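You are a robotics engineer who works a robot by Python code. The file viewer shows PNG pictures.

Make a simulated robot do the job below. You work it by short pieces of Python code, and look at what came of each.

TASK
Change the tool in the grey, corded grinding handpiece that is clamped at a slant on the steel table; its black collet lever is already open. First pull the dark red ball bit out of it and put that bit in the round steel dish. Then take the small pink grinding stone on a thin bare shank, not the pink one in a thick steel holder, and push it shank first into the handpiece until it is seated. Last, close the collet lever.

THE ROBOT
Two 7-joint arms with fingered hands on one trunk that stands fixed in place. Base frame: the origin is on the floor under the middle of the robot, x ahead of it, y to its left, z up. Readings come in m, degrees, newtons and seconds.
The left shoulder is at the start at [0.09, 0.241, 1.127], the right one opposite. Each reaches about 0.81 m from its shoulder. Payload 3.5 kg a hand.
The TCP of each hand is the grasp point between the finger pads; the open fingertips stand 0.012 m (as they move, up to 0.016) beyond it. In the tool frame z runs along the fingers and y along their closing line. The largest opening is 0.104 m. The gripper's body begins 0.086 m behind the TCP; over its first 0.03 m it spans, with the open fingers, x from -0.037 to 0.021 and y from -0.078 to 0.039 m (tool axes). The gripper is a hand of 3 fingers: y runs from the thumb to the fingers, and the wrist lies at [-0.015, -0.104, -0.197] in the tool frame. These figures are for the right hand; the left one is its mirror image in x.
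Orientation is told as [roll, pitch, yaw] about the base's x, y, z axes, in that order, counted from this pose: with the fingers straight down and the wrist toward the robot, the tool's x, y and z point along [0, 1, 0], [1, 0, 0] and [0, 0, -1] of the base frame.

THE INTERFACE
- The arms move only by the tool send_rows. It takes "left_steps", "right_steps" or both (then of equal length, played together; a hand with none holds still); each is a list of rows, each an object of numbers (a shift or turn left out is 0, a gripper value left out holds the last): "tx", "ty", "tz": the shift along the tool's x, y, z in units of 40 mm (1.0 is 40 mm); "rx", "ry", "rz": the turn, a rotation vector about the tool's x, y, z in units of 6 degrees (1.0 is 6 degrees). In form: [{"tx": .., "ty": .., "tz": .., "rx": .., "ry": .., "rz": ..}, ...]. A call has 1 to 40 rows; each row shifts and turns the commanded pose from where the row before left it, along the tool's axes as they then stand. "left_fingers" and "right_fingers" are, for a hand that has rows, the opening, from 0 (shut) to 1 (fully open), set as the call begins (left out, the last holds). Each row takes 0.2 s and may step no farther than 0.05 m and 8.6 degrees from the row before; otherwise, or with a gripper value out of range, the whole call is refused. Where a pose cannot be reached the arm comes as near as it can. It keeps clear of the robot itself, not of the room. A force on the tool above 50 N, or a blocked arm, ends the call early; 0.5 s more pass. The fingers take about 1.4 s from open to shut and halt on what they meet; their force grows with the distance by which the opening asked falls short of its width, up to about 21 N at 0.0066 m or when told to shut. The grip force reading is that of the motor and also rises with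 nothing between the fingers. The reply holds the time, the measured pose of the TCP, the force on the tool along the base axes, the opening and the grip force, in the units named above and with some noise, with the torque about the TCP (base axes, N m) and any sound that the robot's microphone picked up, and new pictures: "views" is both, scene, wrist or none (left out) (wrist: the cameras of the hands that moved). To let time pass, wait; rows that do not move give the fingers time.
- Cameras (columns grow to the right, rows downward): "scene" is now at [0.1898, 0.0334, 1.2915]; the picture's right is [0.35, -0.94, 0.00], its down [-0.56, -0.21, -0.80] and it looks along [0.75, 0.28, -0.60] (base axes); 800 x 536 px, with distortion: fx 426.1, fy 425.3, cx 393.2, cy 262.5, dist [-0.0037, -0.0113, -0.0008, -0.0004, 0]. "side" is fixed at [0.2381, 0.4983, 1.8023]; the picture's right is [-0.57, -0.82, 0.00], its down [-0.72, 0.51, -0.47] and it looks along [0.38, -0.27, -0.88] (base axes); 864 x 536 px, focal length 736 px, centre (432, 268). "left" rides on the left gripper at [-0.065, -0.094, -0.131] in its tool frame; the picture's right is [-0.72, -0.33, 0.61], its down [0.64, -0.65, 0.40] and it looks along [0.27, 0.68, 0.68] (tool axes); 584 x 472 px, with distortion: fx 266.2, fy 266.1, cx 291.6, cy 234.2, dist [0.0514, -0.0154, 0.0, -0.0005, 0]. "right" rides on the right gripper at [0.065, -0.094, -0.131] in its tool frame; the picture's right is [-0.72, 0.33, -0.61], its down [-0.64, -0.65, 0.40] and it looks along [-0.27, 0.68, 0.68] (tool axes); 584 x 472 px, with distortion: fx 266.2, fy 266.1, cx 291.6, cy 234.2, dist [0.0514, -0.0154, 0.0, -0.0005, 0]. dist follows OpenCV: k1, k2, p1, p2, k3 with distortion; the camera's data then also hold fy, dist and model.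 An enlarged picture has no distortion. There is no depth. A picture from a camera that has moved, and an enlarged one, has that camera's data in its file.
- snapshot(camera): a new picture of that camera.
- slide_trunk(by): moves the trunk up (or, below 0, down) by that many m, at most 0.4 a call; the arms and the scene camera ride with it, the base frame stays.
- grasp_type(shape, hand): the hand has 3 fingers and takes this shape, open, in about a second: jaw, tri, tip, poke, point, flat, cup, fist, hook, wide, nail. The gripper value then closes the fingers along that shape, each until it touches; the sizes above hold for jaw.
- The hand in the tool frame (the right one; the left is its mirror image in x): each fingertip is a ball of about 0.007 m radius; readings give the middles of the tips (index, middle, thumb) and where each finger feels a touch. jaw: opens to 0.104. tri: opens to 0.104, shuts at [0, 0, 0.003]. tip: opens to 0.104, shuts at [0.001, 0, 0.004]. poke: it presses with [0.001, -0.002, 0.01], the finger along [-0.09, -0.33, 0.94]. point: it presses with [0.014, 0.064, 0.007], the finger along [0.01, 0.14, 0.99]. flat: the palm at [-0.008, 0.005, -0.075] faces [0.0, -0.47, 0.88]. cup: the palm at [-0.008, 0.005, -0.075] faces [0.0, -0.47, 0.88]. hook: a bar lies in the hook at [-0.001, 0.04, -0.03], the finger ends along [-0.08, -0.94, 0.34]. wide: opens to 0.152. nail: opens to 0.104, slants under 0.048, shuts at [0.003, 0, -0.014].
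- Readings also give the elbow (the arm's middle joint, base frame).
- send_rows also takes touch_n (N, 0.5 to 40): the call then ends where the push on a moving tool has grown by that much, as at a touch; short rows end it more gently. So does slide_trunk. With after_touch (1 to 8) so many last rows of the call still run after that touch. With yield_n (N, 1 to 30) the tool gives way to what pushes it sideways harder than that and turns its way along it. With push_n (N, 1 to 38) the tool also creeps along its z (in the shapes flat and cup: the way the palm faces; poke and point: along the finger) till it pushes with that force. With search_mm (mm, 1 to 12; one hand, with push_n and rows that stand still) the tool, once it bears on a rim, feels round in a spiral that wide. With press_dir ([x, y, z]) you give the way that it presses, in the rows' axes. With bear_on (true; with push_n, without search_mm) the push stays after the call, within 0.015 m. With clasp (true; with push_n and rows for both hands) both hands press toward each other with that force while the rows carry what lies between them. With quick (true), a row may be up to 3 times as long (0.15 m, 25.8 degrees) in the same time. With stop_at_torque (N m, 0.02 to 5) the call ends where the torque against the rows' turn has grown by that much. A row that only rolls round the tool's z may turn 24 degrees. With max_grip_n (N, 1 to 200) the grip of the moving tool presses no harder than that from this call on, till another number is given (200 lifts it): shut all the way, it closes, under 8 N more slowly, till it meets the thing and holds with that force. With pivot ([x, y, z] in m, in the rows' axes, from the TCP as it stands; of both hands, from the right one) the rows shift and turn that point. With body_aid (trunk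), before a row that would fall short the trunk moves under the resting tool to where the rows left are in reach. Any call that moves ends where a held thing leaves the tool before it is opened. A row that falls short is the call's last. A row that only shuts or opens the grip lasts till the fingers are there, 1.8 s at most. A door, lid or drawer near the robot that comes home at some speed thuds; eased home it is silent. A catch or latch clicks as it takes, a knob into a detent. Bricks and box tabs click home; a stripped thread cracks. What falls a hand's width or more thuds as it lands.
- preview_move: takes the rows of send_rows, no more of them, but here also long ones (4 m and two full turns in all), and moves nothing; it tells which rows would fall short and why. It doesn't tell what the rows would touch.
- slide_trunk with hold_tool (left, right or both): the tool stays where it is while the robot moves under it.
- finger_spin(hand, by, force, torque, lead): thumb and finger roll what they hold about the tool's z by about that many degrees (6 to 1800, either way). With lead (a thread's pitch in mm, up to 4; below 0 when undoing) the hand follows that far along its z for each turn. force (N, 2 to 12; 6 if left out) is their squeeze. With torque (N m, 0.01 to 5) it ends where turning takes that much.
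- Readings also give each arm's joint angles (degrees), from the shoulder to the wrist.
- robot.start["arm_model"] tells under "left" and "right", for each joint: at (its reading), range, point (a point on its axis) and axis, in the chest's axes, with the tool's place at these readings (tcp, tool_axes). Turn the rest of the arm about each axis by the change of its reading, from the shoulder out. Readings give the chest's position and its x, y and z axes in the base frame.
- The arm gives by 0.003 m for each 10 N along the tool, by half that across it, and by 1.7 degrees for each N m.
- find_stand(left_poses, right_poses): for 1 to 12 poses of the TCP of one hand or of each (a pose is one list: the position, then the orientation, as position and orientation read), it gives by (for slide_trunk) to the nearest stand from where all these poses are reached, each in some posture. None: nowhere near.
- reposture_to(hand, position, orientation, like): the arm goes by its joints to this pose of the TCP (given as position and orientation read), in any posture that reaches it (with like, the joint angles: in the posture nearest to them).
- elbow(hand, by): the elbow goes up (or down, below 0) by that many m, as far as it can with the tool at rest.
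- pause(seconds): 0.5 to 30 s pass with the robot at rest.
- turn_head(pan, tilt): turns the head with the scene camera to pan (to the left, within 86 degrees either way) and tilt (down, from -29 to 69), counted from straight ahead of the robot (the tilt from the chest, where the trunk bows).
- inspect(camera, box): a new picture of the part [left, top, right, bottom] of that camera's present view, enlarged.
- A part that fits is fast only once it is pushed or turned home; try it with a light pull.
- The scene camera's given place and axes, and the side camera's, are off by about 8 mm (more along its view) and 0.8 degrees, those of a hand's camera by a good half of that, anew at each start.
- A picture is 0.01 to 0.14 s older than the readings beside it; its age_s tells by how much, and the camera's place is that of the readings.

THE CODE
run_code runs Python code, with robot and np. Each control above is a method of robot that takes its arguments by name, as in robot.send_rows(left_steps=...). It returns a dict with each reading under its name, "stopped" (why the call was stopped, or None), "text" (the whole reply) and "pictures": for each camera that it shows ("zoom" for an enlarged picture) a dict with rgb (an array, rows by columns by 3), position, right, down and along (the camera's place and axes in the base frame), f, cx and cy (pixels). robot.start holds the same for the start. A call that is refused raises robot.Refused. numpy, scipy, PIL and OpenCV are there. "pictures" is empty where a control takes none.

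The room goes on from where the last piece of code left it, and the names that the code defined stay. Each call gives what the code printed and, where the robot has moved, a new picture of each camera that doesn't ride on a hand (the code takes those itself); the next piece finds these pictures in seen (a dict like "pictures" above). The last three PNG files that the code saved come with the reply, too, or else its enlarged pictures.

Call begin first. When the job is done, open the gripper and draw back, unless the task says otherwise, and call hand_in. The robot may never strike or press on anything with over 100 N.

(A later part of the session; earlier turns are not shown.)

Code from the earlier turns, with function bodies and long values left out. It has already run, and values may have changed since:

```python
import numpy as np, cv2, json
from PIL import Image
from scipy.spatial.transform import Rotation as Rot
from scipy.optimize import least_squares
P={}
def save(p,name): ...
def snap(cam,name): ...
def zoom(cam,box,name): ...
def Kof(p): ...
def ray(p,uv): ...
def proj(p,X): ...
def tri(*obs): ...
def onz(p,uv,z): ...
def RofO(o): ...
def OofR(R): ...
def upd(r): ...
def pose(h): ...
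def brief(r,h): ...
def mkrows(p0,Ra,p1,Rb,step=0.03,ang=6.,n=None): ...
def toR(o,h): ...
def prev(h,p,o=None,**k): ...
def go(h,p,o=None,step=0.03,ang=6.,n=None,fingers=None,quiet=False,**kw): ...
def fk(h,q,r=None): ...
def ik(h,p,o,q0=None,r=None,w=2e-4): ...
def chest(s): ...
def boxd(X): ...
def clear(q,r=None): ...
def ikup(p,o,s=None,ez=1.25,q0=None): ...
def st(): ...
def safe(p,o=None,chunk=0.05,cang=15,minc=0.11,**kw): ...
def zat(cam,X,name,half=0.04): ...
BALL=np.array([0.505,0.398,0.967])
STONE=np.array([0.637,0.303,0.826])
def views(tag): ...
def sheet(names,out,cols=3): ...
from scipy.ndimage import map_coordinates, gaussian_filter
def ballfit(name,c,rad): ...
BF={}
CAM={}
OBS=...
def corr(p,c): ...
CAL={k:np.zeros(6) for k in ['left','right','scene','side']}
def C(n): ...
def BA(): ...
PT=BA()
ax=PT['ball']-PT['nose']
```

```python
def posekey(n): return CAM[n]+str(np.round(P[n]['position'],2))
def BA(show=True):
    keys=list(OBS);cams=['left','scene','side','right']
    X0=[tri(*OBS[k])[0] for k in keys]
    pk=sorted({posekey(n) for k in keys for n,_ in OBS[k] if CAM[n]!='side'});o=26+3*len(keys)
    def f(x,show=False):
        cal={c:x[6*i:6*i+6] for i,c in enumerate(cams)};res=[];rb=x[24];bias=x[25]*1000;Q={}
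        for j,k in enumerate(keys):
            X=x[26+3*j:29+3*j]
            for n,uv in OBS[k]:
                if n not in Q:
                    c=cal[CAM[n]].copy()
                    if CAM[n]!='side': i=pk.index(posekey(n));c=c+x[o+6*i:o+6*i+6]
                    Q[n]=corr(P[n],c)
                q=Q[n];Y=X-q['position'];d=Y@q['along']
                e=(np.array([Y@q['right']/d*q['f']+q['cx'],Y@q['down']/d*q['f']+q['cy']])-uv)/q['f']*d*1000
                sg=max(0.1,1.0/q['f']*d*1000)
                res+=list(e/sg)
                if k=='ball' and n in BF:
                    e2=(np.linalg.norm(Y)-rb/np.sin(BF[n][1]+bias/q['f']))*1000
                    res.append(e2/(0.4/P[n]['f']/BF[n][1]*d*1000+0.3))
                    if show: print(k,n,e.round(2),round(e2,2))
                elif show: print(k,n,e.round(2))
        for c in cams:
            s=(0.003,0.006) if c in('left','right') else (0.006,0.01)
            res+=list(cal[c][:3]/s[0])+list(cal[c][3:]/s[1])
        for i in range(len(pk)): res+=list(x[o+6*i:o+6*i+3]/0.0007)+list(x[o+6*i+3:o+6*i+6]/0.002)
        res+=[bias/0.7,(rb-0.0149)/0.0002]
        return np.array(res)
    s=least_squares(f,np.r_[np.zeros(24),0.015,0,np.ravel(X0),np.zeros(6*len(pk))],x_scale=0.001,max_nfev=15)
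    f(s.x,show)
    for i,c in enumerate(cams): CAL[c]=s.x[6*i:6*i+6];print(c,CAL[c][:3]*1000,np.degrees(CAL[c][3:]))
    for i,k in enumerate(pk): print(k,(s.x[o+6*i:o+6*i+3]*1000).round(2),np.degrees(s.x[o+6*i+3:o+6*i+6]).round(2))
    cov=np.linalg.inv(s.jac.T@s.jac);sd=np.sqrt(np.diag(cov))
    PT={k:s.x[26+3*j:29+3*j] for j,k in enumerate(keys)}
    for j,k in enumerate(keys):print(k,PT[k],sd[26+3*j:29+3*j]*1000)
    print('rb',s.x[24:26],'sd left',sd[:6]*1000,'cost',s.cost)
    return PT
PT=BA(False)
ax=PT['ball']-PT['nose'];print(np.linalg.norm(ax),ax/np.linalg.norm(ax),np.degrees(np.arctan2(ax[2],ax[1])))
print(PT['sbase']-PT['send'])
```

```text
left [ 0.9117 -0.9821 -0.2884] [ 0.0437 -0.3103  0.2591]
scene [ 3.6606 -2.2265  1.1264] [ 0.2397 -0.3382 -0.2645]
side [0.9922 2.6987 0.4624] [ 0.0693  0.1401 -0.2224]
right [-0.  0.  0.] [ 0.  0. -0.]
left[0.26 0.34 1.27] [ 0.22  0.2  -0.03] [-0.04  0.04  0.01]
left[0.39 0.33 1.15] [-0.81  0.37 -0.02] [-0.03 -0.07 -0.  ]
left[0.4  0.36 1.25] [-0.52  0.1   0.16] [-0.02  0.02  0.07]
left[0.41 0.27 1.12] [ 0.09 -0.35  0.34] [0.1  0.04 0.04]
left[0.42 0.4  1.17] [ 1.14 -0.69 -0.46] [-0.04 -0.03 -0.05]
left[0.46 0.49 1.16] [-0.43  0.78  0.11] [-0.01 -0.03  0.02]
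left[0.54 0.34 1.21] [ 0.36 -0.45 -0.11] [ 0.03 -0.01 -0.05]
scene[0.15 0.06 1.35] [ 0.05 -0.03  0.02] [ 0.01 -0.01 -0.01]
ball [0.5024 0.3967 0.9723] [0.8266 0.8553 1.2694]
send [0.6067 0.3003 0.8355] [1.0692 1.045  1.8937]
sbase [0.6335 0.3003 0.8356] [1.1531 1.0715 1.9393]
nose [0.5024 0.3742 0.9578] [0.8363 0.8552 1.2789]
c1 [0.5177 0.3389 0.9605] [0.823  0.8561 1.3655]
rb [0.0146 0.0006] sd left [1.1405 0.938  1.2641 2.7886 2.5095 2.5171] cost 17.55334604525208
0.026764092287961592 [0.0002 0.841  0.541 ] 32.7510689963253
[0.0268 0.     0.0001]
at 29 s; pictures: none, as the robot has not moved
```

```python
tail=tri((C('s1'),(634,443)),(C('d1'),(690,129)));print(tail)
a=tri((C('s1'),(152,89)),(C('d1'),(186,328)))[0]-tail[0];print(a/np.linalg.norm(a),np.degrees(np.arctan2(a[2],a[1])))
TH=32.3
RI=RofO([TH,0,0]);AX=RI[:,0];UP=-RI[:,2]
BALL=PT['ball'];NOSE=PT['nose']
G=BALL-0.002*AX-0.001*UP
go('left',G+0.05*UP,RI,step=0.015,fingers=0.6)
go('left',G+0.025*UP,RI,step=0.01,touch_n=4)
r=go('left',G,RI,step=0.008,touch_n=4);st()
print(r['left_fingertips'])
def Z(cam,X,name,half=0.04):
    zat(cam,X,name,half);CAM[name]=cam;CAM[name+'_f']=cam
Z('left',BALL,'g1',0.045);Z('scene',BALL,'g1s',0.05);Z('side',BALL,'g1d',0.06)
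for n in ['g1','g1s','g1d']: save(P[n],n)
```

```text
(array([0.501 , 0.207 , 0.8557]), [0.0009, 0.0009])
[0.0031 0.8516 0.5242] 31.61233884948128
left t 30.1 stop None p [0.5007, 0.3714, 1.0123] o [32.8, 0.1, 0.1] F [-0.5, 0.1, 0.3] T [0.02, -0.03, 0.03] open 0.0611 grip 0.1
left t 31.5 stop None p [0.5035, 0.3795, 0.9897] o [32.2, -0.3, 0.0] F [0.4, -0.5, -0.7] T [-0.02, 0.01, 0.01] open 0.0621 grip 0.0
left t 32.9 stop None p [0.5025, 0.397, 0.9719] o [32.0, 0.1, 0.0] F [-0.7, 0.3, 0.9] T [0.0, -0.04, -0.02] open 0.0621 grip 0.1
  q [-42.8, 125.2, 31.8, 120.9, 45.3, -68.0, 66.7] elbow [0.2282, 0.4765, 1.2877] clear 0.185 chest [0.0491, 0.0002, 1.1921]
[[-0.0057, 0.0386, 0.004], [0.0101, 0.0382, 0.0044], [0.0, -0.0388, 0.0026]]
at 33 s; pictures: scene, side, g1.png, g1s.png, g1d.png
```

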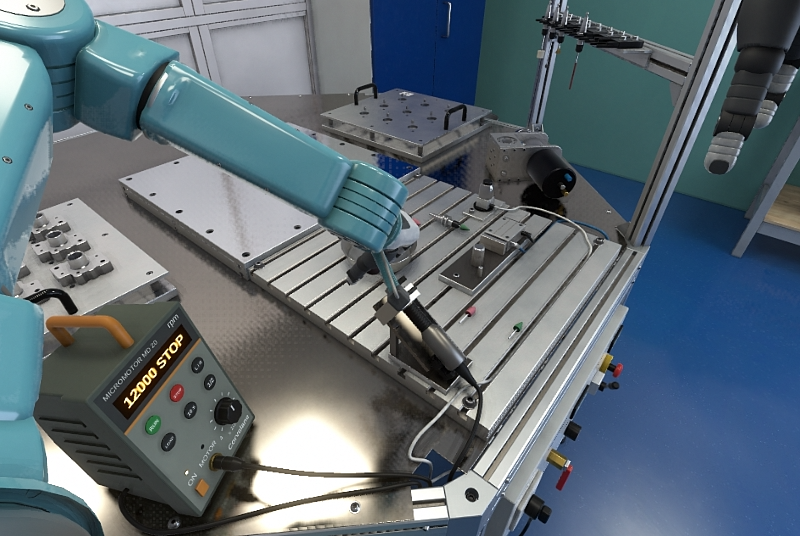

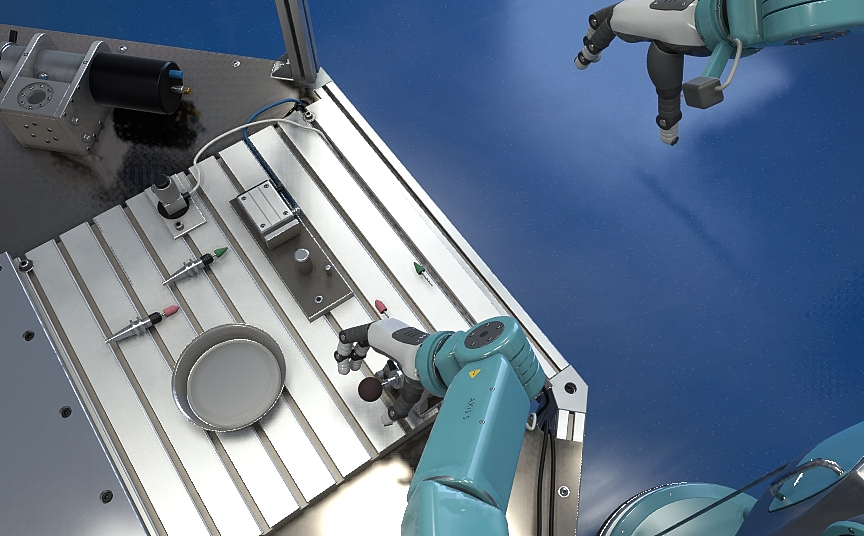

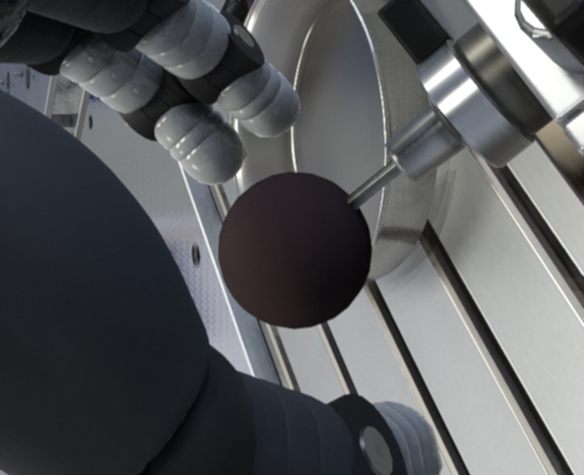

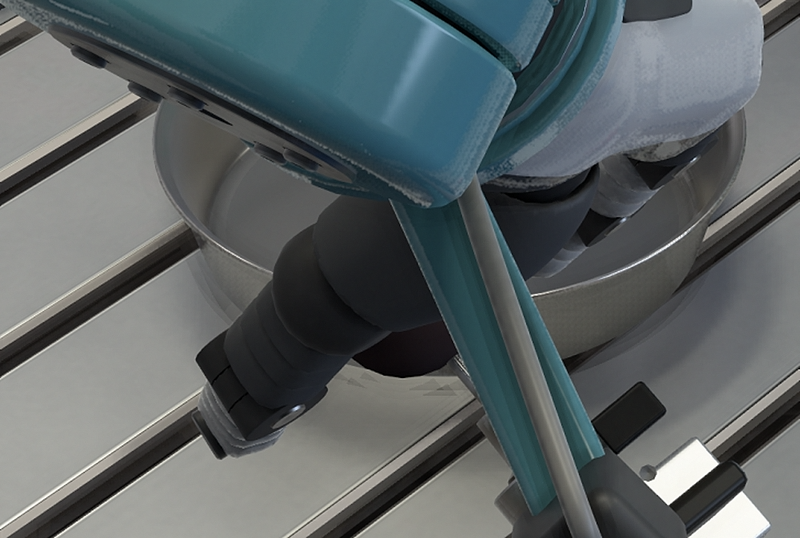

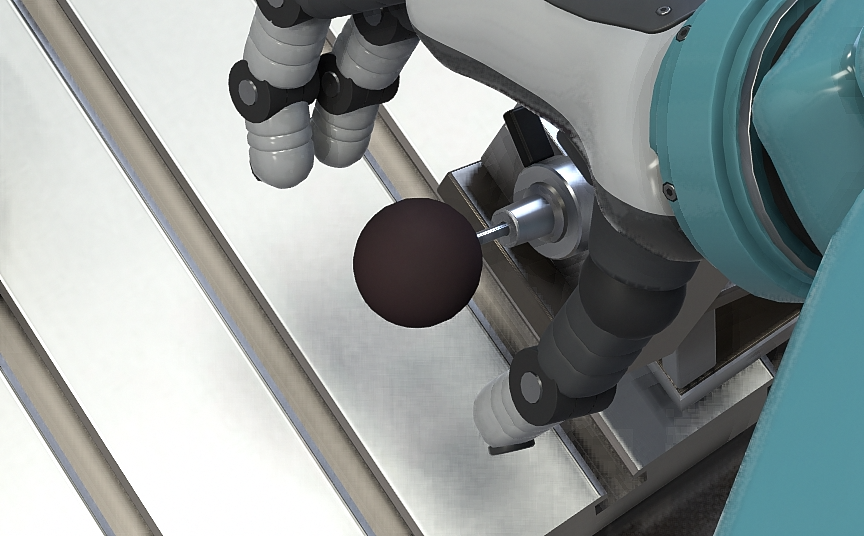

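```python
r=upd(robot.pause(seconds=1));brief(r,'left')
Z('left',BALL,'g2',0.035)
uv=proj(C('g2'),BALL);print(uv)
BF2=ballfit('g2',uv,98);print(BF2)
o,d=ray(C('g2'),BF2[0]);B=o+d*0.0146/np.sin(BF2[1]+0.6/P['g2']['f'])
p,R=pose('left');print(B,R.T@(B-p),R.T@(BALL-p))
tips=np.array(r['left_fingertips'])@R.T+p
print(proj(C('g1d'),tips),proj(C('g1'),tips))
```

```text
left t 33.9 stop None p [0.5023, 0.3968, 0.972] o [32.0, 0.1, 0.0] F [0.6, -0.2, 0.8] T [0.02, 0.03, 0.02] open 0.0621 grip 0.1
[295.5441 247.986 ]
(array([294.2901, 250.6183]), np.float64(0.08292493902387878), np.float64(0.2977056200442046), 173)
[0.5022 0.397  0.9725] [ 0.0004 -0.0001 -0.0003] [ 0.0001  0.0001 -0.0003]
[[339.037  134.1525]
 [286.0903 155.3689]
 [507.7777 408.4902]] [[267.0047  98.3582]
 [218.7929 144.6674]
 [386.4132 440.6124]]
at 34 s; pictures: scene, side, g2_f.png, g2.png
```

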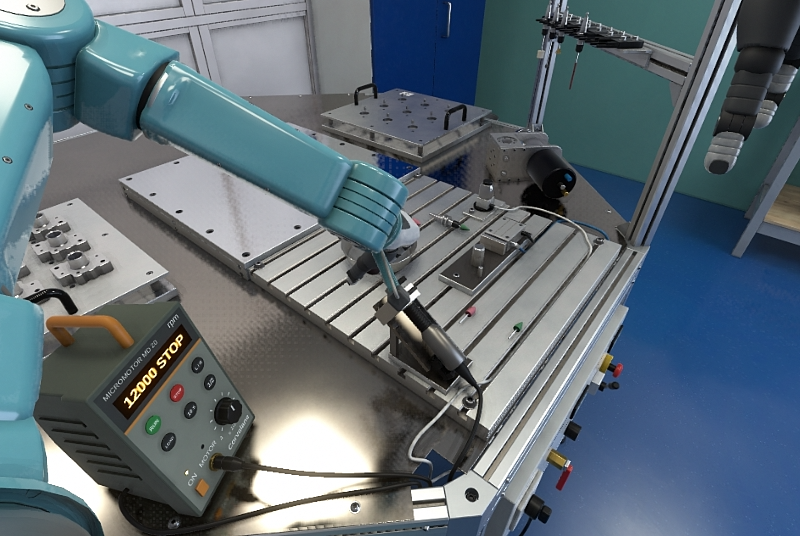

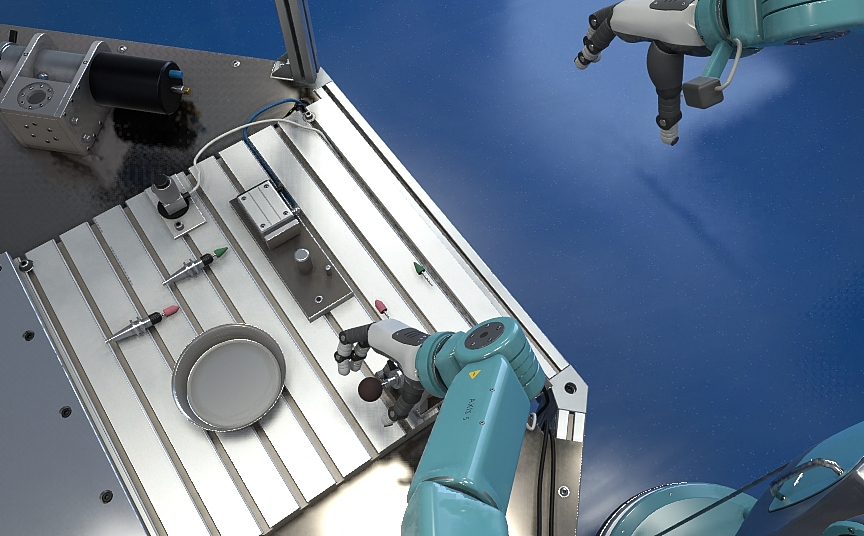

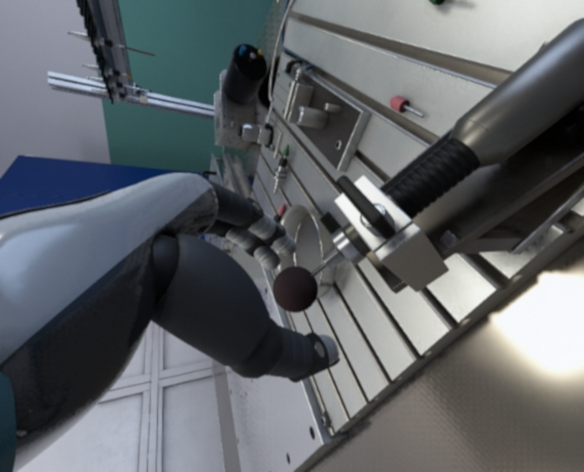

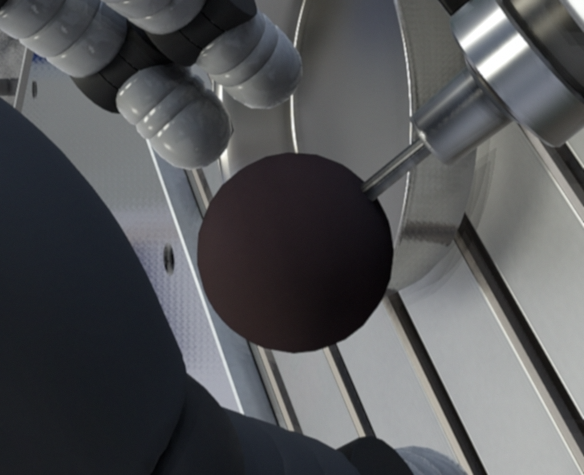

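```python
def rel(h,t=(0,0,0),w=(0,0,0),n=1,hold=0,fingers=None,quiet=False,**kw):
    # t in mm, w in degrees, tool axes, totals
    rows=[dict(tx=t[0]/40/n,ty=t[1]/40/n,tz=t[2]/40/n,rx=w[0]/6/n,ry=w[1]/6/n,rz=w[2]/6/n) for i in range(n)]+[dict(tx=0.) for i in range(hold)]
    rows=[{k:float(v) for k,v in x.items()} for x in rows]
    a={h+'_steps':rows}
    if fingers is not None:a[h+'_fingers']=float(fingers)
    r=upd(robot.send_rows(**a,**kw))
    if not quiet: brief(r,h)
    return r
rel('left',(-1.3,0,0),hold=2)
r=rel('left',fingers=0,hold=5,max_grip_n=12);print(r['text'])
Z('left',BALL,'g3',0.04);Z('side',BALL,'g3d',0.05);save(P['g3'],'g3')
```

```text
left t 34.5 stop None p [0.5016, 0.3963, 0.97] o [32.0, 0.1, 0.0] F [0.9, 0.1, -0.7] T [-0.03, 0.01, 0.01] open 0.0621 grip 0.0
left t 37.7 stop None p [0.5017, 0.3959, 0.9704] o [32.0, 0.1, 0.1] F [2.0, 1.3, 0.3] T [0.01, -0.06, 0.04] open 0.0221 grip 11.7
t: 37.7
left_position: [0.5017, 0.3959, 0.9704]
left_orientation: [32.0, 0.1, 0.1]
left_wrist_force: [2.0, 1.3, 0.3]
left_mean force: [0.97, 0.25, 0.18]
left_ft_torque: [0.01, -0.06, 0.04]
left_opening: 0.0221
left_grip_force: 11.7
left_shape: jaw
left_fingertips: [[-0.007, 0.0169, 0.0039], [0.011, 0.0169, 0.0044], [-0.0003, -0.0181, 0.0023]]
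left_touch: [[-0.0051, 0.0127, 0.003], [0.0081, 0.0131, 0.0023], [-0.0003, -0.0129, 0.0016]]
left_joint angles: [-43.2, 125.5, 31.9, 120.9, 45.1, -68.0, 67.2]
left_elbow: [0.2321, 0.477, 1.287]
right_position: [0.5225, 0.0639, 1.2426]
right_orientation: [-0.1, 0.0, 0.0]
right_wrist_force: [-0.8, 0.0, 0.0]
right_mean force: [0.03, -0.01, 0.04]
right_ft_torque: [0.02, 0.01, 0.01]
right_opening: 0.1036
right_grip_force: 0.0
right_shape: jaw
right_fingertips: [[0.0067, 0.0577, 0.0027], [-0.0117, 0.0586, 0.0033], [-0.0001, -0.0593, 0.0008]]
right_joint angles: [128.9, -2.3, -82.8, 66.7, -98.5, 94.4, -111.7]
right_elbow: [0.3219, -0.1994, 1.3462]
left joints allow a turn about the tool's z of: [140.0, -80.0]
trunk travel left (down, up): [-0.285, 0.469]
chest position: [0.0494, 0.0004, 1.1921]
chest axes: [[0.9903, 0.0, -0.1388], [0.0, 1.0, -0.0002], [0.1388, 0.0002, 0.9903]]
head pan, tilt: [39.9, 38.0]
at 38 s; pictures: scene, side, g3d_f.png, g3d.png, g3.png
```

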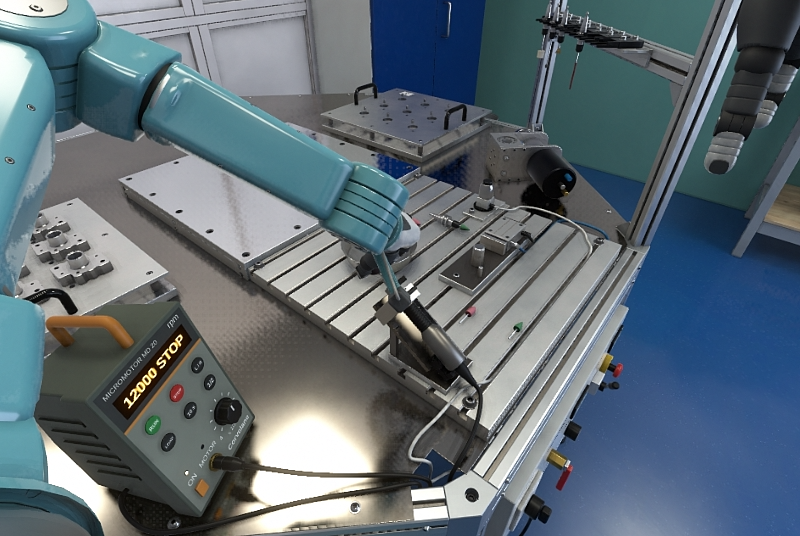

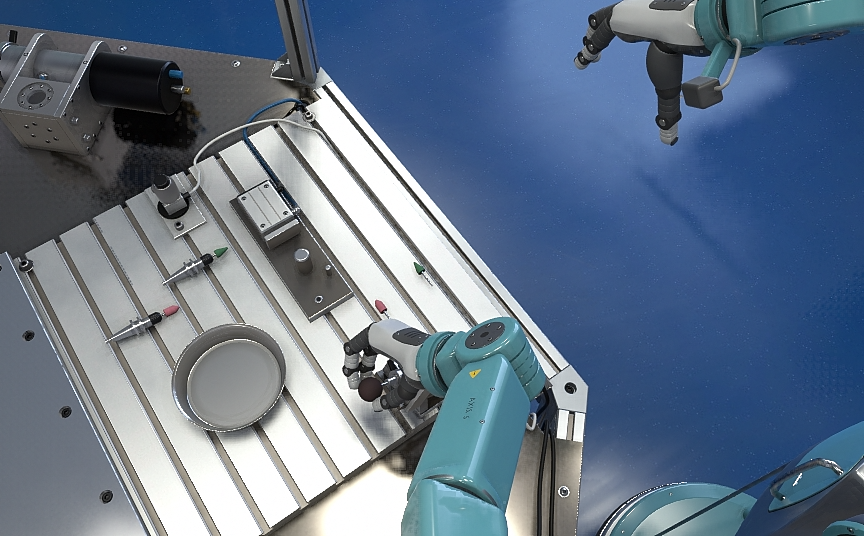

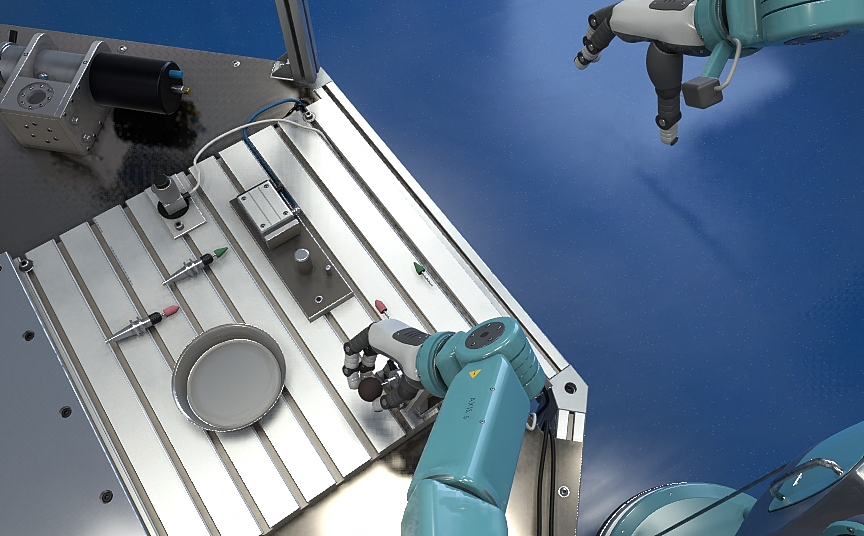

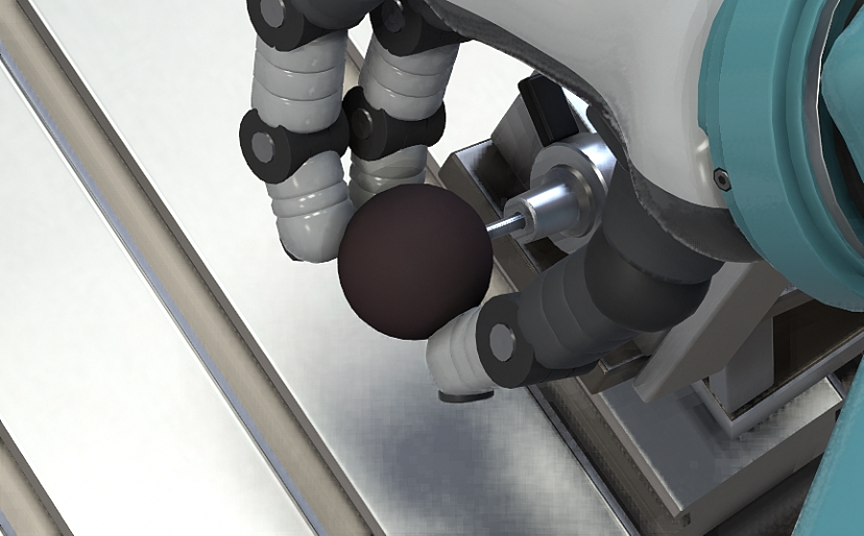

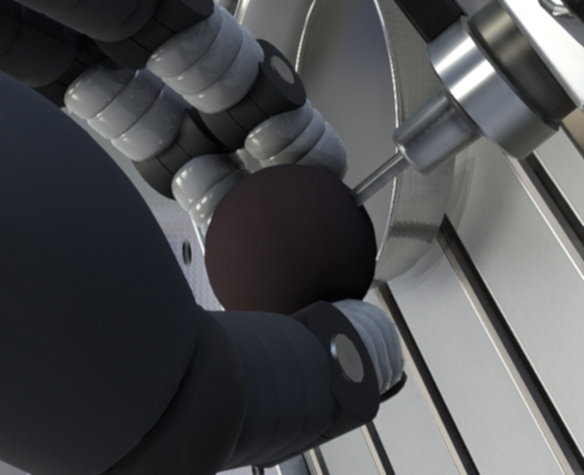

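```python
def tf(r,h='left'):
    return pose(h)[1].T@np.array(r.get(h+'_mean force',r[h+'_wrist_force']))
def axc(p): return (RI.T@(np.array(p)-NOSE)*1000).round(1)
for i in range(6):
    r=rel('left',(2.5,0,0),n=2,hold=4,quiet=True,touch_n=12)
    print(i,r['stopped'],axc(r['left_position']),'Ftool',tf(r).round(1),r['left_opening'],r.get('left_touch'))
    if r['stopped'] or np.linalg.norm(tf(r))>10:break
print(r['text'][:200])
Z('left',NOSE+0.02*AX,'g4',0.04)
```

```text
0 None [25.3 -0.5  1.6] Ftool [-3.7  0.5  1. ] 0.022 [[-0.0052, 0.0124, 0.0026], [0.009, 0.0115, 0.0019], [-0.0002, -0.013, 0.0011]]
1 None [25.6 -0.5  1.3] Ftool [-6.6  0.4  2.5] 0.0212 [[-0.0048, 0.0134, 0.0031], [0.0086, 0.0119, 0.0017], [-0.0002, -0.0141, 0.0019]]
2 None [25.7 -0.5  1.3] Ftool [-10.5   1.2   3.1] 0.0219 [[-0.0054, 0.0147, 0.0029], [0.0082, 0.0127, 0.002], [-0.0009, -0.0135, 0.0023]]
t: 41.9
left_position: [0.5019, 0.3966, 0.9704]
left_orientation: [31.9, 0.3, -0.5]
left_wrist_force: [0.9, -7.7, -8.4]
left_mean force: [1.06, -7.25, -8.21]
left_ft_torque: [0.01, 0.03, -0.04]
left_o
at 42 s; pictures: scene, side, g4_f.png, g4.png
```

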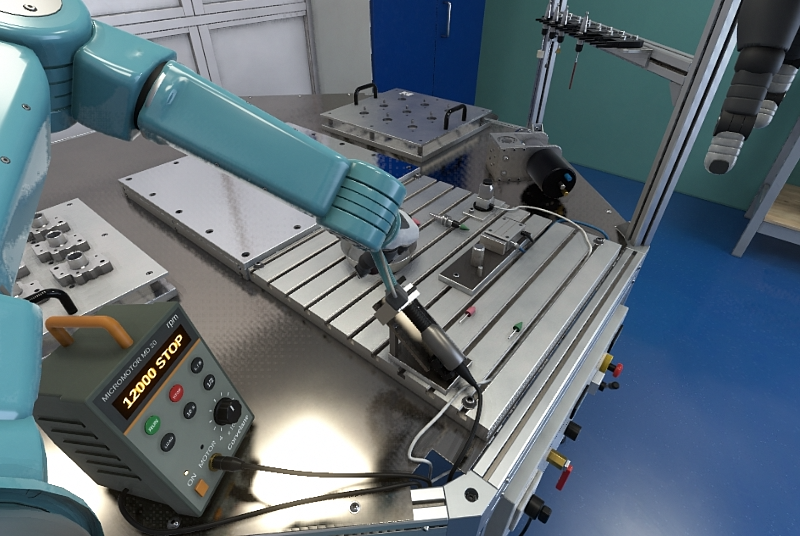

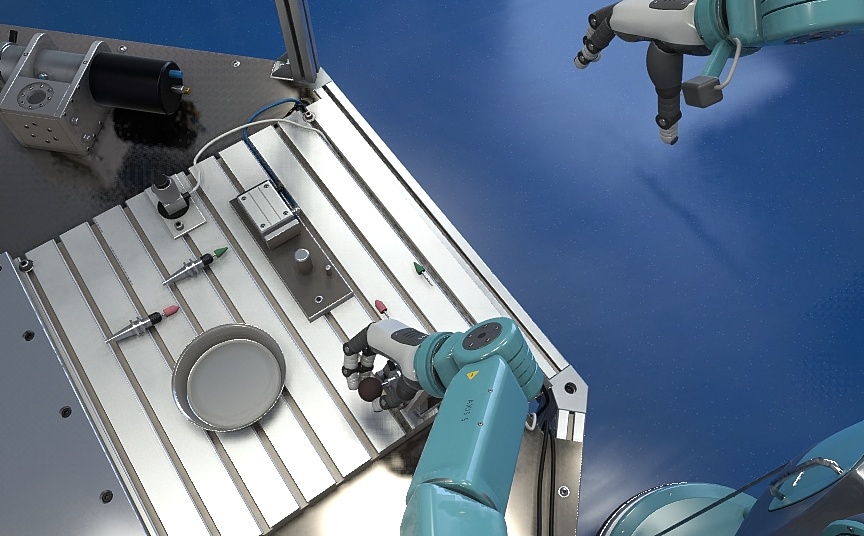

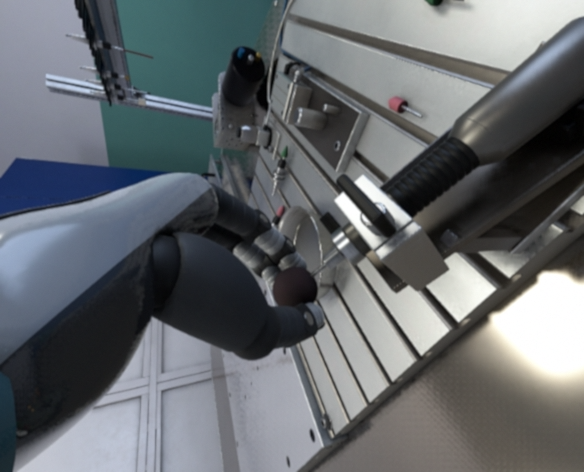

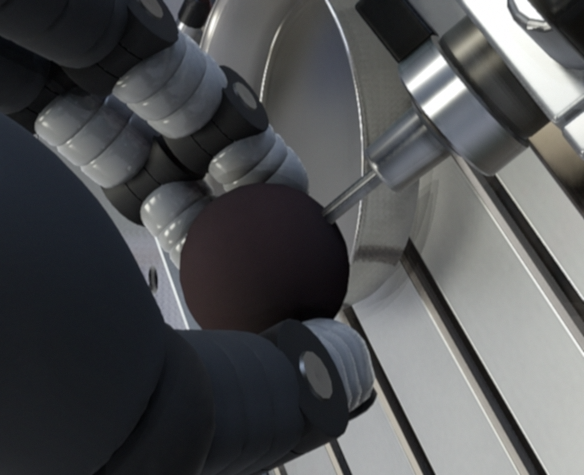

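```python
r=rel('left',(0,0.5,2),n=2,hold=5,quiet=True,fingers=0,max_grip_n=18)
print(axc(r['left_position']),'Ftool',tf(r).round(1),r['left_opening'],r['left_grip_force'])
for i in range(4):
    F=tf(r)
    r=rel('left',(1.5,0.4*F[1],0.4*F[2]+0.3),n=2,hold=4,quiet=True)
    print(i,r['stopped'],axc(r['left_position']),'Ftool',tf(r).round(1),r['left_opening'],[k for k in r if 'sound' in k or 'hear' in k])
    if r['stopped'] or np.linalg.norm(tf(r))>16 or abs(tf(r)[0])<7:break
print(r['text'][-400:])
Z('left',NOSE+0.02*AX,'g4',0.04)
```

```text
[25.9 -0.5  1.7] Ftool [-10.9  -0.3  -0.7] 0.0194 18.2
0 None [33.   1.8  0.5] Ftool [-1.2  1.3 -0.1] 0.0197 ['heard']
01, -0.0593, 0.0008]]
right_joint angles: [128.9, -2.3, -82.8, 66.7, -98.5, 94.4, -111.7]
right_elbow: [0.3219, -0.1994, 1.3462]
left joints allow a turn about the tool's z of: [140.0, -80.0]
trunk travel left (down, up): [-0.285, 0.469]
chest position: [0.0499, -0.0, 1.1919]
chest axes: [[0.9903, 0.0, -0.1387], [0.0, 1.0, 0.0001], [0.1387, -0.0001, 0.9903]]
head pan, tilt: [39.9, 38.0]
heard: pop
at 45 s; pictures: scene, side, g4_f.png, g4.png
```

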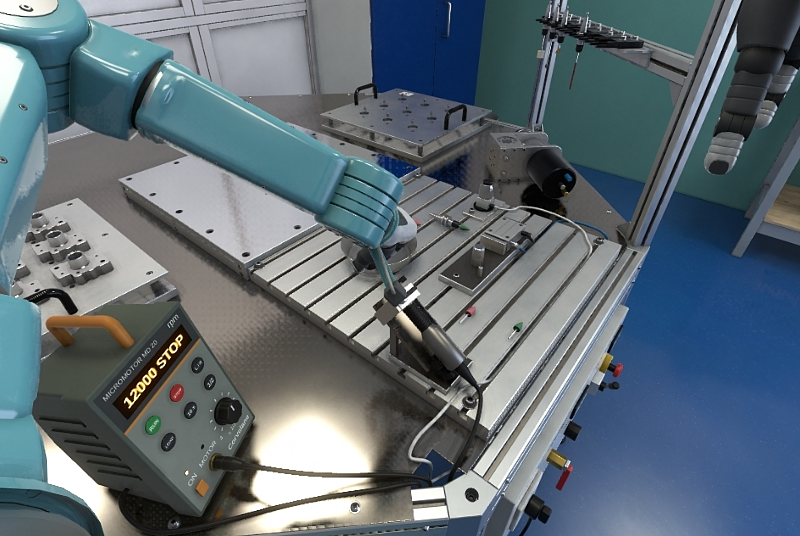

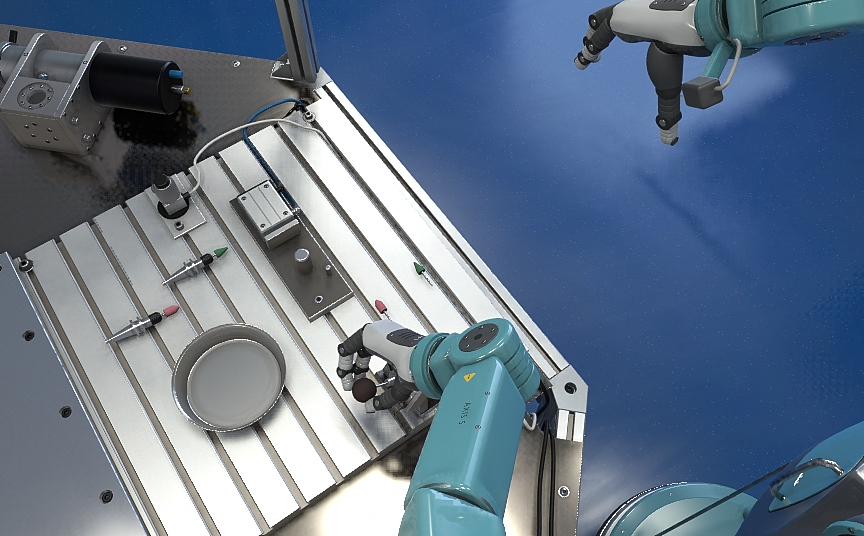

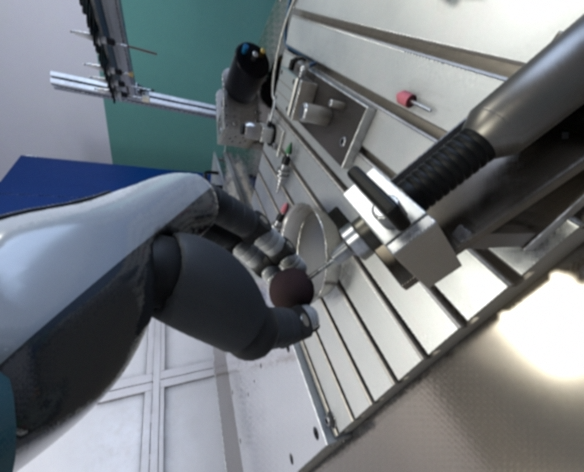

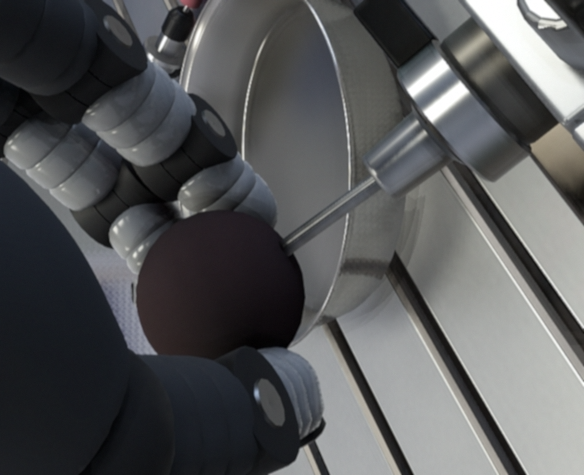

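```python
for i in range(8):
    F=tf(r)
    r=rel('left',(4,0.3*F[1],0.3*F[2]),n=2,hold=3,quiet=True)
    print(i,r['stopped'],axc(r['left_position']),'Ftool',tf(r).round(1),r['left_opening'],r.get('heard'))
    if i in(1,3): Z('left',NOSE+0.02*AX,'g5_%d'%i,0.04)
    if r['stopped'] or np.linalg.norm(tf(r))>10:break
Z('left',NOSE+0.025*AX,'g5',0.045);Z('side',NOSE+0.03*AX,'g5d',0.05)
sheet(['g5_1','g5_3','g5'],'sh')
```

```text
0 None [36.4  0.7  0.9] Ftool [-1.1  1.3 -0.1] 0.0199 None
1 None [41.3  0.6  1.4] Ftool [ 0.1 -0.  -0. ] 0.0198 None
2 None [45.  -0.6  0.3] Ftool [-0.   0.2  0.2] 0.0197 None
3 None [48.7  0.1  1.7] Ftool [ 0.4 -0.1  0.1] 0.0197 None
4 None [53.8  0.8  1.8] Ftool [ 0.3  0.1 -0.3] 0.0197 None
5 None [56.5  0.1  1.4] Ftool [ 0.2 -0.1 -0.5] 0.0197 None
6 None [61.2  1.   2.4] Ftool [-0.1 -0.1  0.6] 0.0197 None
7 None [64.5  1.7  0.7] Ftool [-0.2 -0.1  0.2] 0.0196 None
at 54 s; pictures: scene, side, g5d_f.png, g5d.png, sh.png
```

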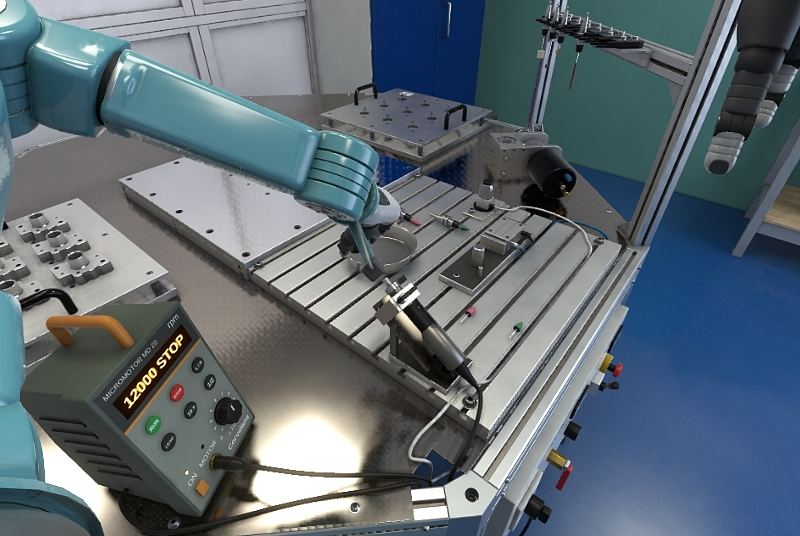

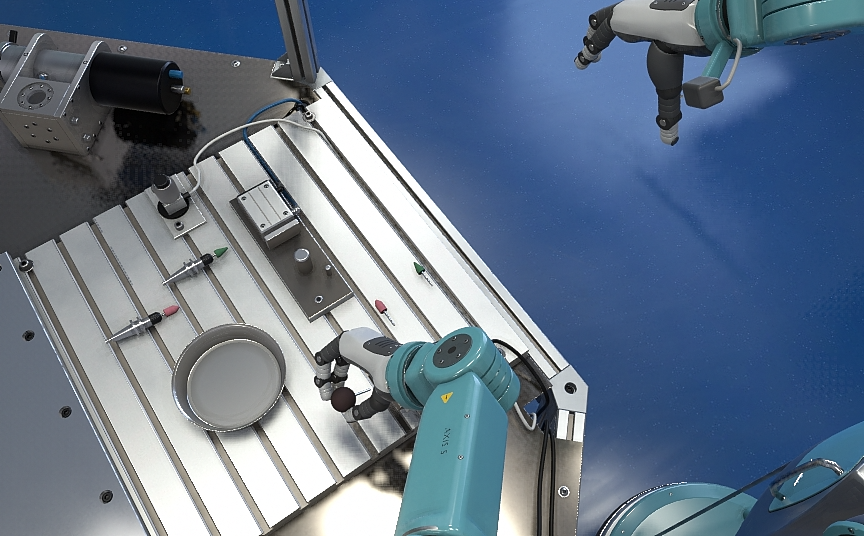

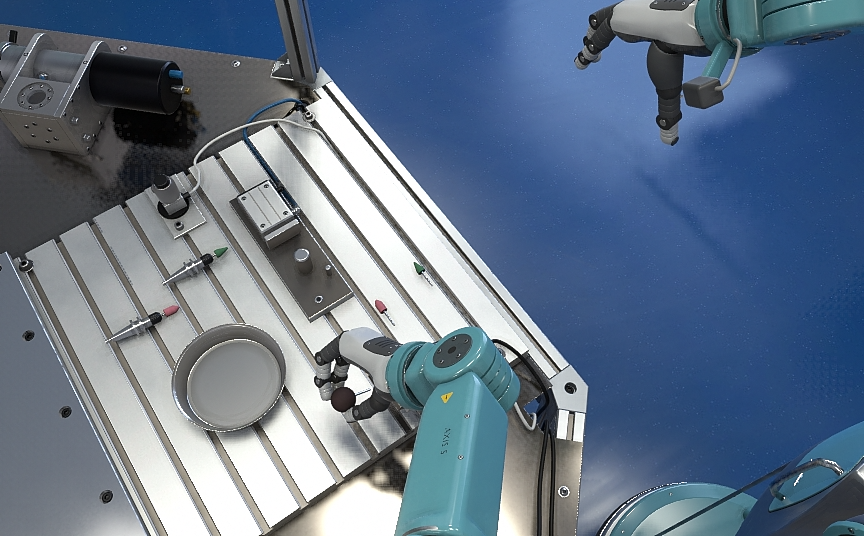

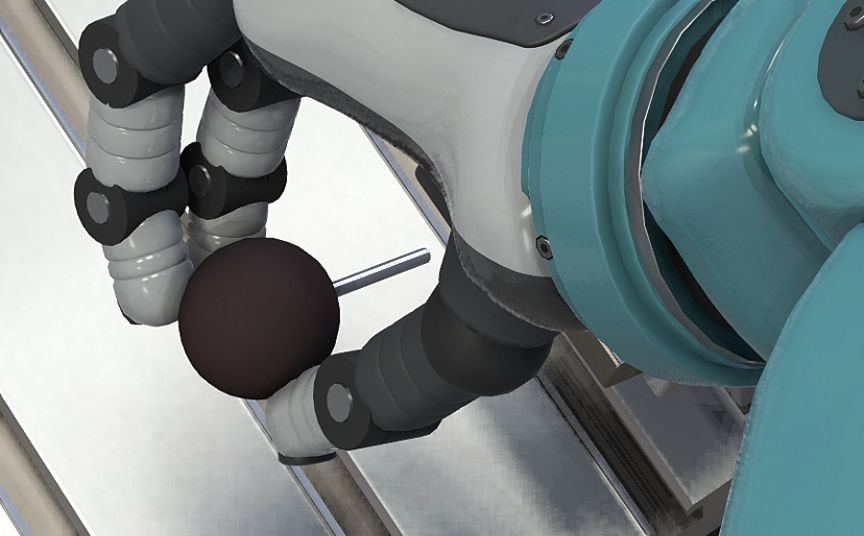

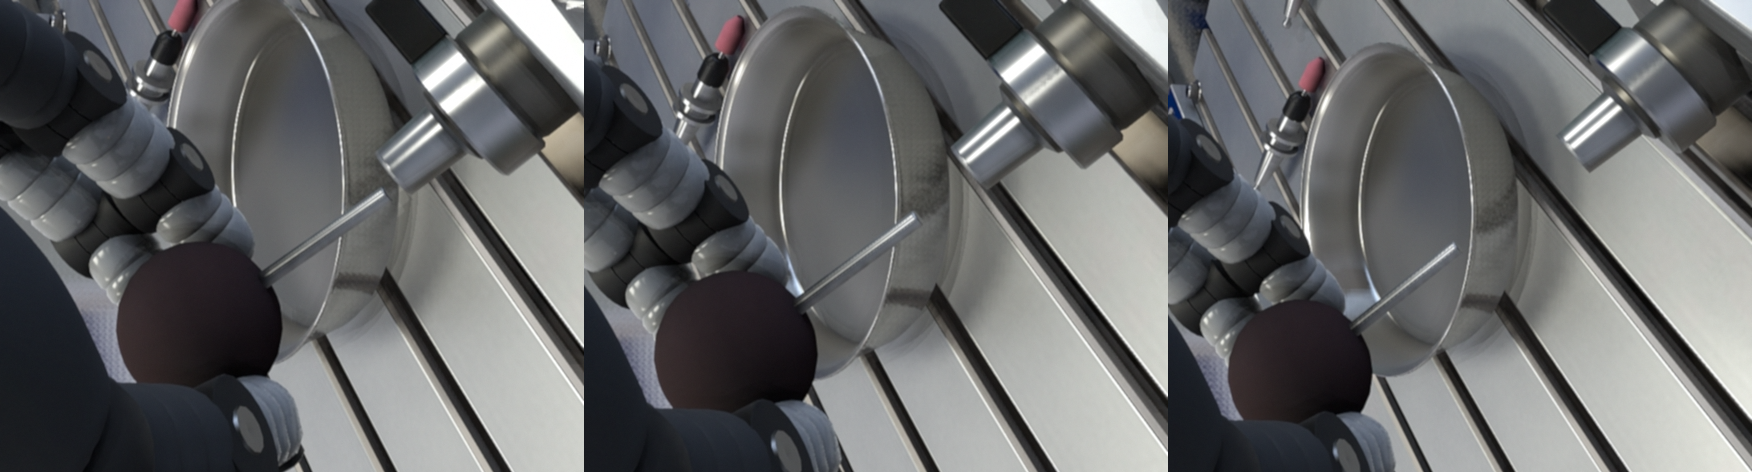

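```python
Z('side',[0.66,0.53,0.84],'dd',0.09)
save(P['dd'],'dd')
print(onz(C('side0'),(234,383),0.832),onz(C('side0'),(229,378),0.855),tri((C('scene0'),(222,252)),(C('side0'),(229,378))))
print(onz(C('side0'),(234+46,383),0.832))
for s in [0.06,0.03,0]:
    for o in [[10,0,0],[10,-5,20],[12,-8,25]]:
        print(s,o,ikup([0.65,0.535,0.847],o,s))
prev('left',[0.64,0.53,0.93],[10,-5,20])
```

```text
[0.6622 0.5279 0.832 ] [0.6622 0.5294 0.855 ] (array([0.6587, 0.5304, 0.8577]), [0.0023, 0.0023])
[0.6262 0.4761 0.832 ]
0.06 [10, 0, 0] (array([-64., 145.,   2.,  62.,  33.,   5., 107.]), 0.0348, array([0.316, 0.413, 1.238]), 0.18)
0.06 [10, -5, 20] (array([-64., 145.,   6.,  66.,  58., -12.,  96.]), 0.0299, array([0.317, 0.411, 1.238]), 0.18)
0.06 [12, -8, 25] (array([-64., 145.,   8.,  68.,  52., -19., 105.]), 0.031, array([0.317, 0.41 , 1.238]), 0.18)
0.03 [10, 0, 0] (array([-64., 141.,  11.,  55., 162., -13., -29.]), 0.009, array([0.317, 0.425, 1.198]), 0.147)
0.03 [10, -5, 20] (array([-64., 145.,  10.,  59.,  92., -14.,  61.]), 0.0, array([0.328, 0.41 , 1.201]), 0.152)
0.03 [12, -8, 25] (array([-64., 145.,  12.,  62.,  69., -21.,  84.]), 0.0003, array([0.329, 0.408, 1.202]), 0.152)
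0 [10, 0, 0] (array([-58., 140.,  10.,  56., 162., -17., -30.]), 0.0, array([0.32 , 0.429, 1.185]), 0.127)
0 [10, -5, 20] (array([-55., 145.,   5.,  66.,  91., -14.,  62.]), 0.0, array([0.328, 0.411, 1.202]), 0.137)
0 [12, -8, 25] (array([-55., 145.,   8.,  69.,  70., -21.,  85.]), 0.0, array([0.329, 0.41 , 1.202]), 0.136)
every row is in reach
left fingertips at the last pose, as now bent (base frame): [[0.658, 0.532, 0.926], [0.651, 0.547, 0.93], [0.623, 0.525, 0.925]]
at 54 s; pictures: scene, side, dd_f.png, dd.png
```

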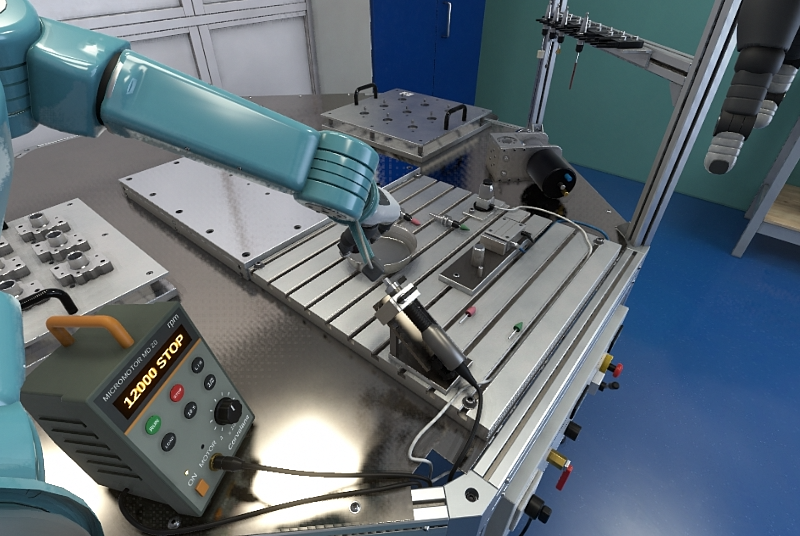

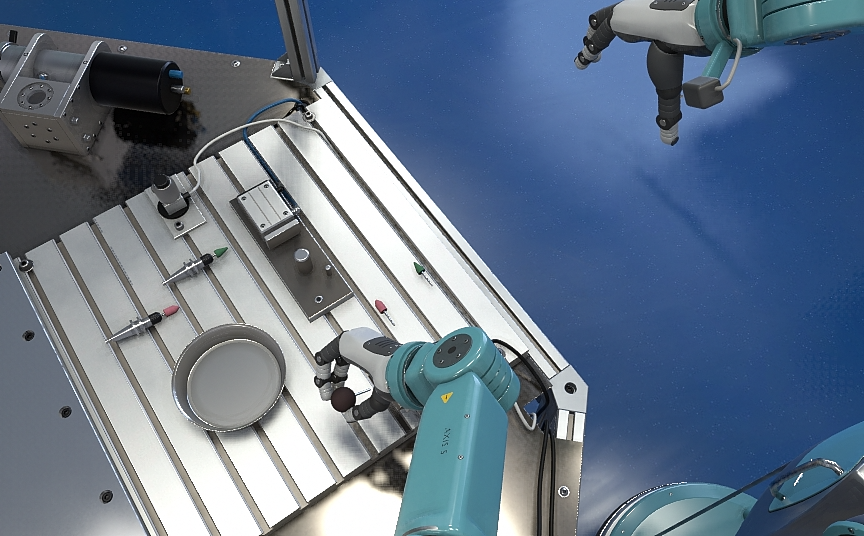

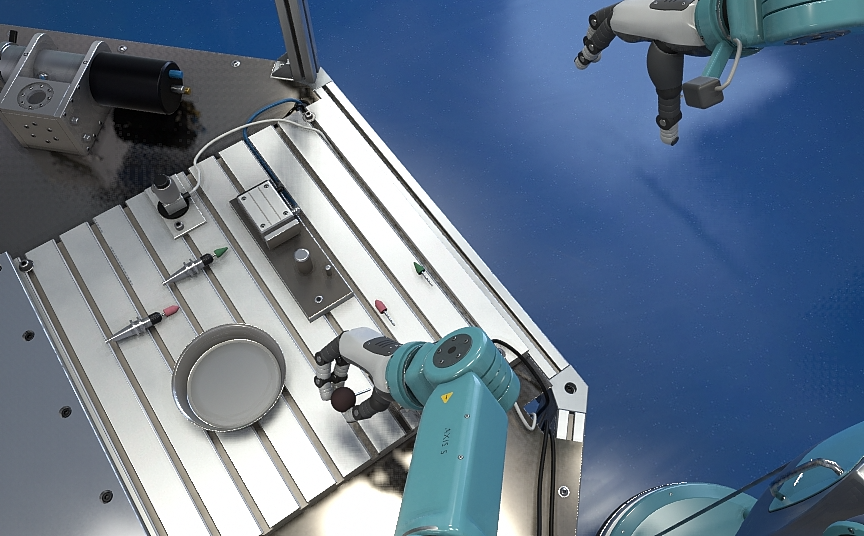

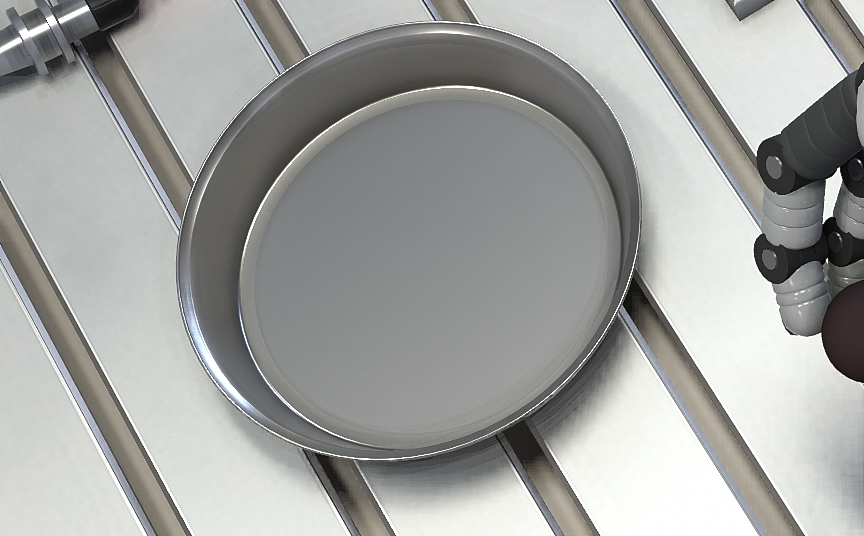

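```python
safe([0.53,0.48,1.00],[25,0,5])
safe([0.645,0.535,0.97],[13,-5,15])
r=upd(robot.slide_trunk(by=-0.05));brief(r,'left');st()
prev('left',[0.655,0.54,0.845],[13,-5,15])
```

```text
left t 55.3 stop None p [0.5324, 0.4768, 0.9981] o [25.1, 0.2, 4.8] F [-0.9, -0.8, -0.4] T [0.03, -0.03, 0.02] open 0.0195 grip 18.6
  q [-36.1, 117.3, 29.2, 105.6, 57.0, -56.3, 49.1] elbow [0.1952, 0.5043, 1.2791] clear 0.182 chest [0.0497, -0.0, 1.1919]
left t 58.3 stop None p [0.6454, 0.5346, 0.9675] o [13.0, -5.0, 14.9] F [0.0, -0.1, 0.3] T [0.0, 0.0, -0.01] open 0.0195 grip 17.9
  q [-59.9, 130.6, 38.3, 63.9, 80.4, -34.9, 39.4] elbow [0.2717, 0.4577, 1.2462] clear 0.172 chest [0.0497, 0.0001, 1.1919]
left t 59.5 stop None p [0.6441, 0.5342, 0.9226] o [13.0, -5.1, 14.8] F [-0.3, -0.3, -0.1] T [0.03, -0.02, 0.01] open 0.0195 grip 18.1
  q [-50.6, 129.3, 31.3, 70.5, 78.2, -33.9, 44.3] elbow [0.276, 0.4654, 1.2139] clear 0.128 chest [0.0666, 0.0001, 1.1392]
every row is in reach
left fingertips at the last pose, as now bent (base frame): [[0.675, 0.54, 0.839], [0.669, 0.555, 0.843], [0.639, 0.537, 0.838]]
at 59 s; pictures: scene, side
```

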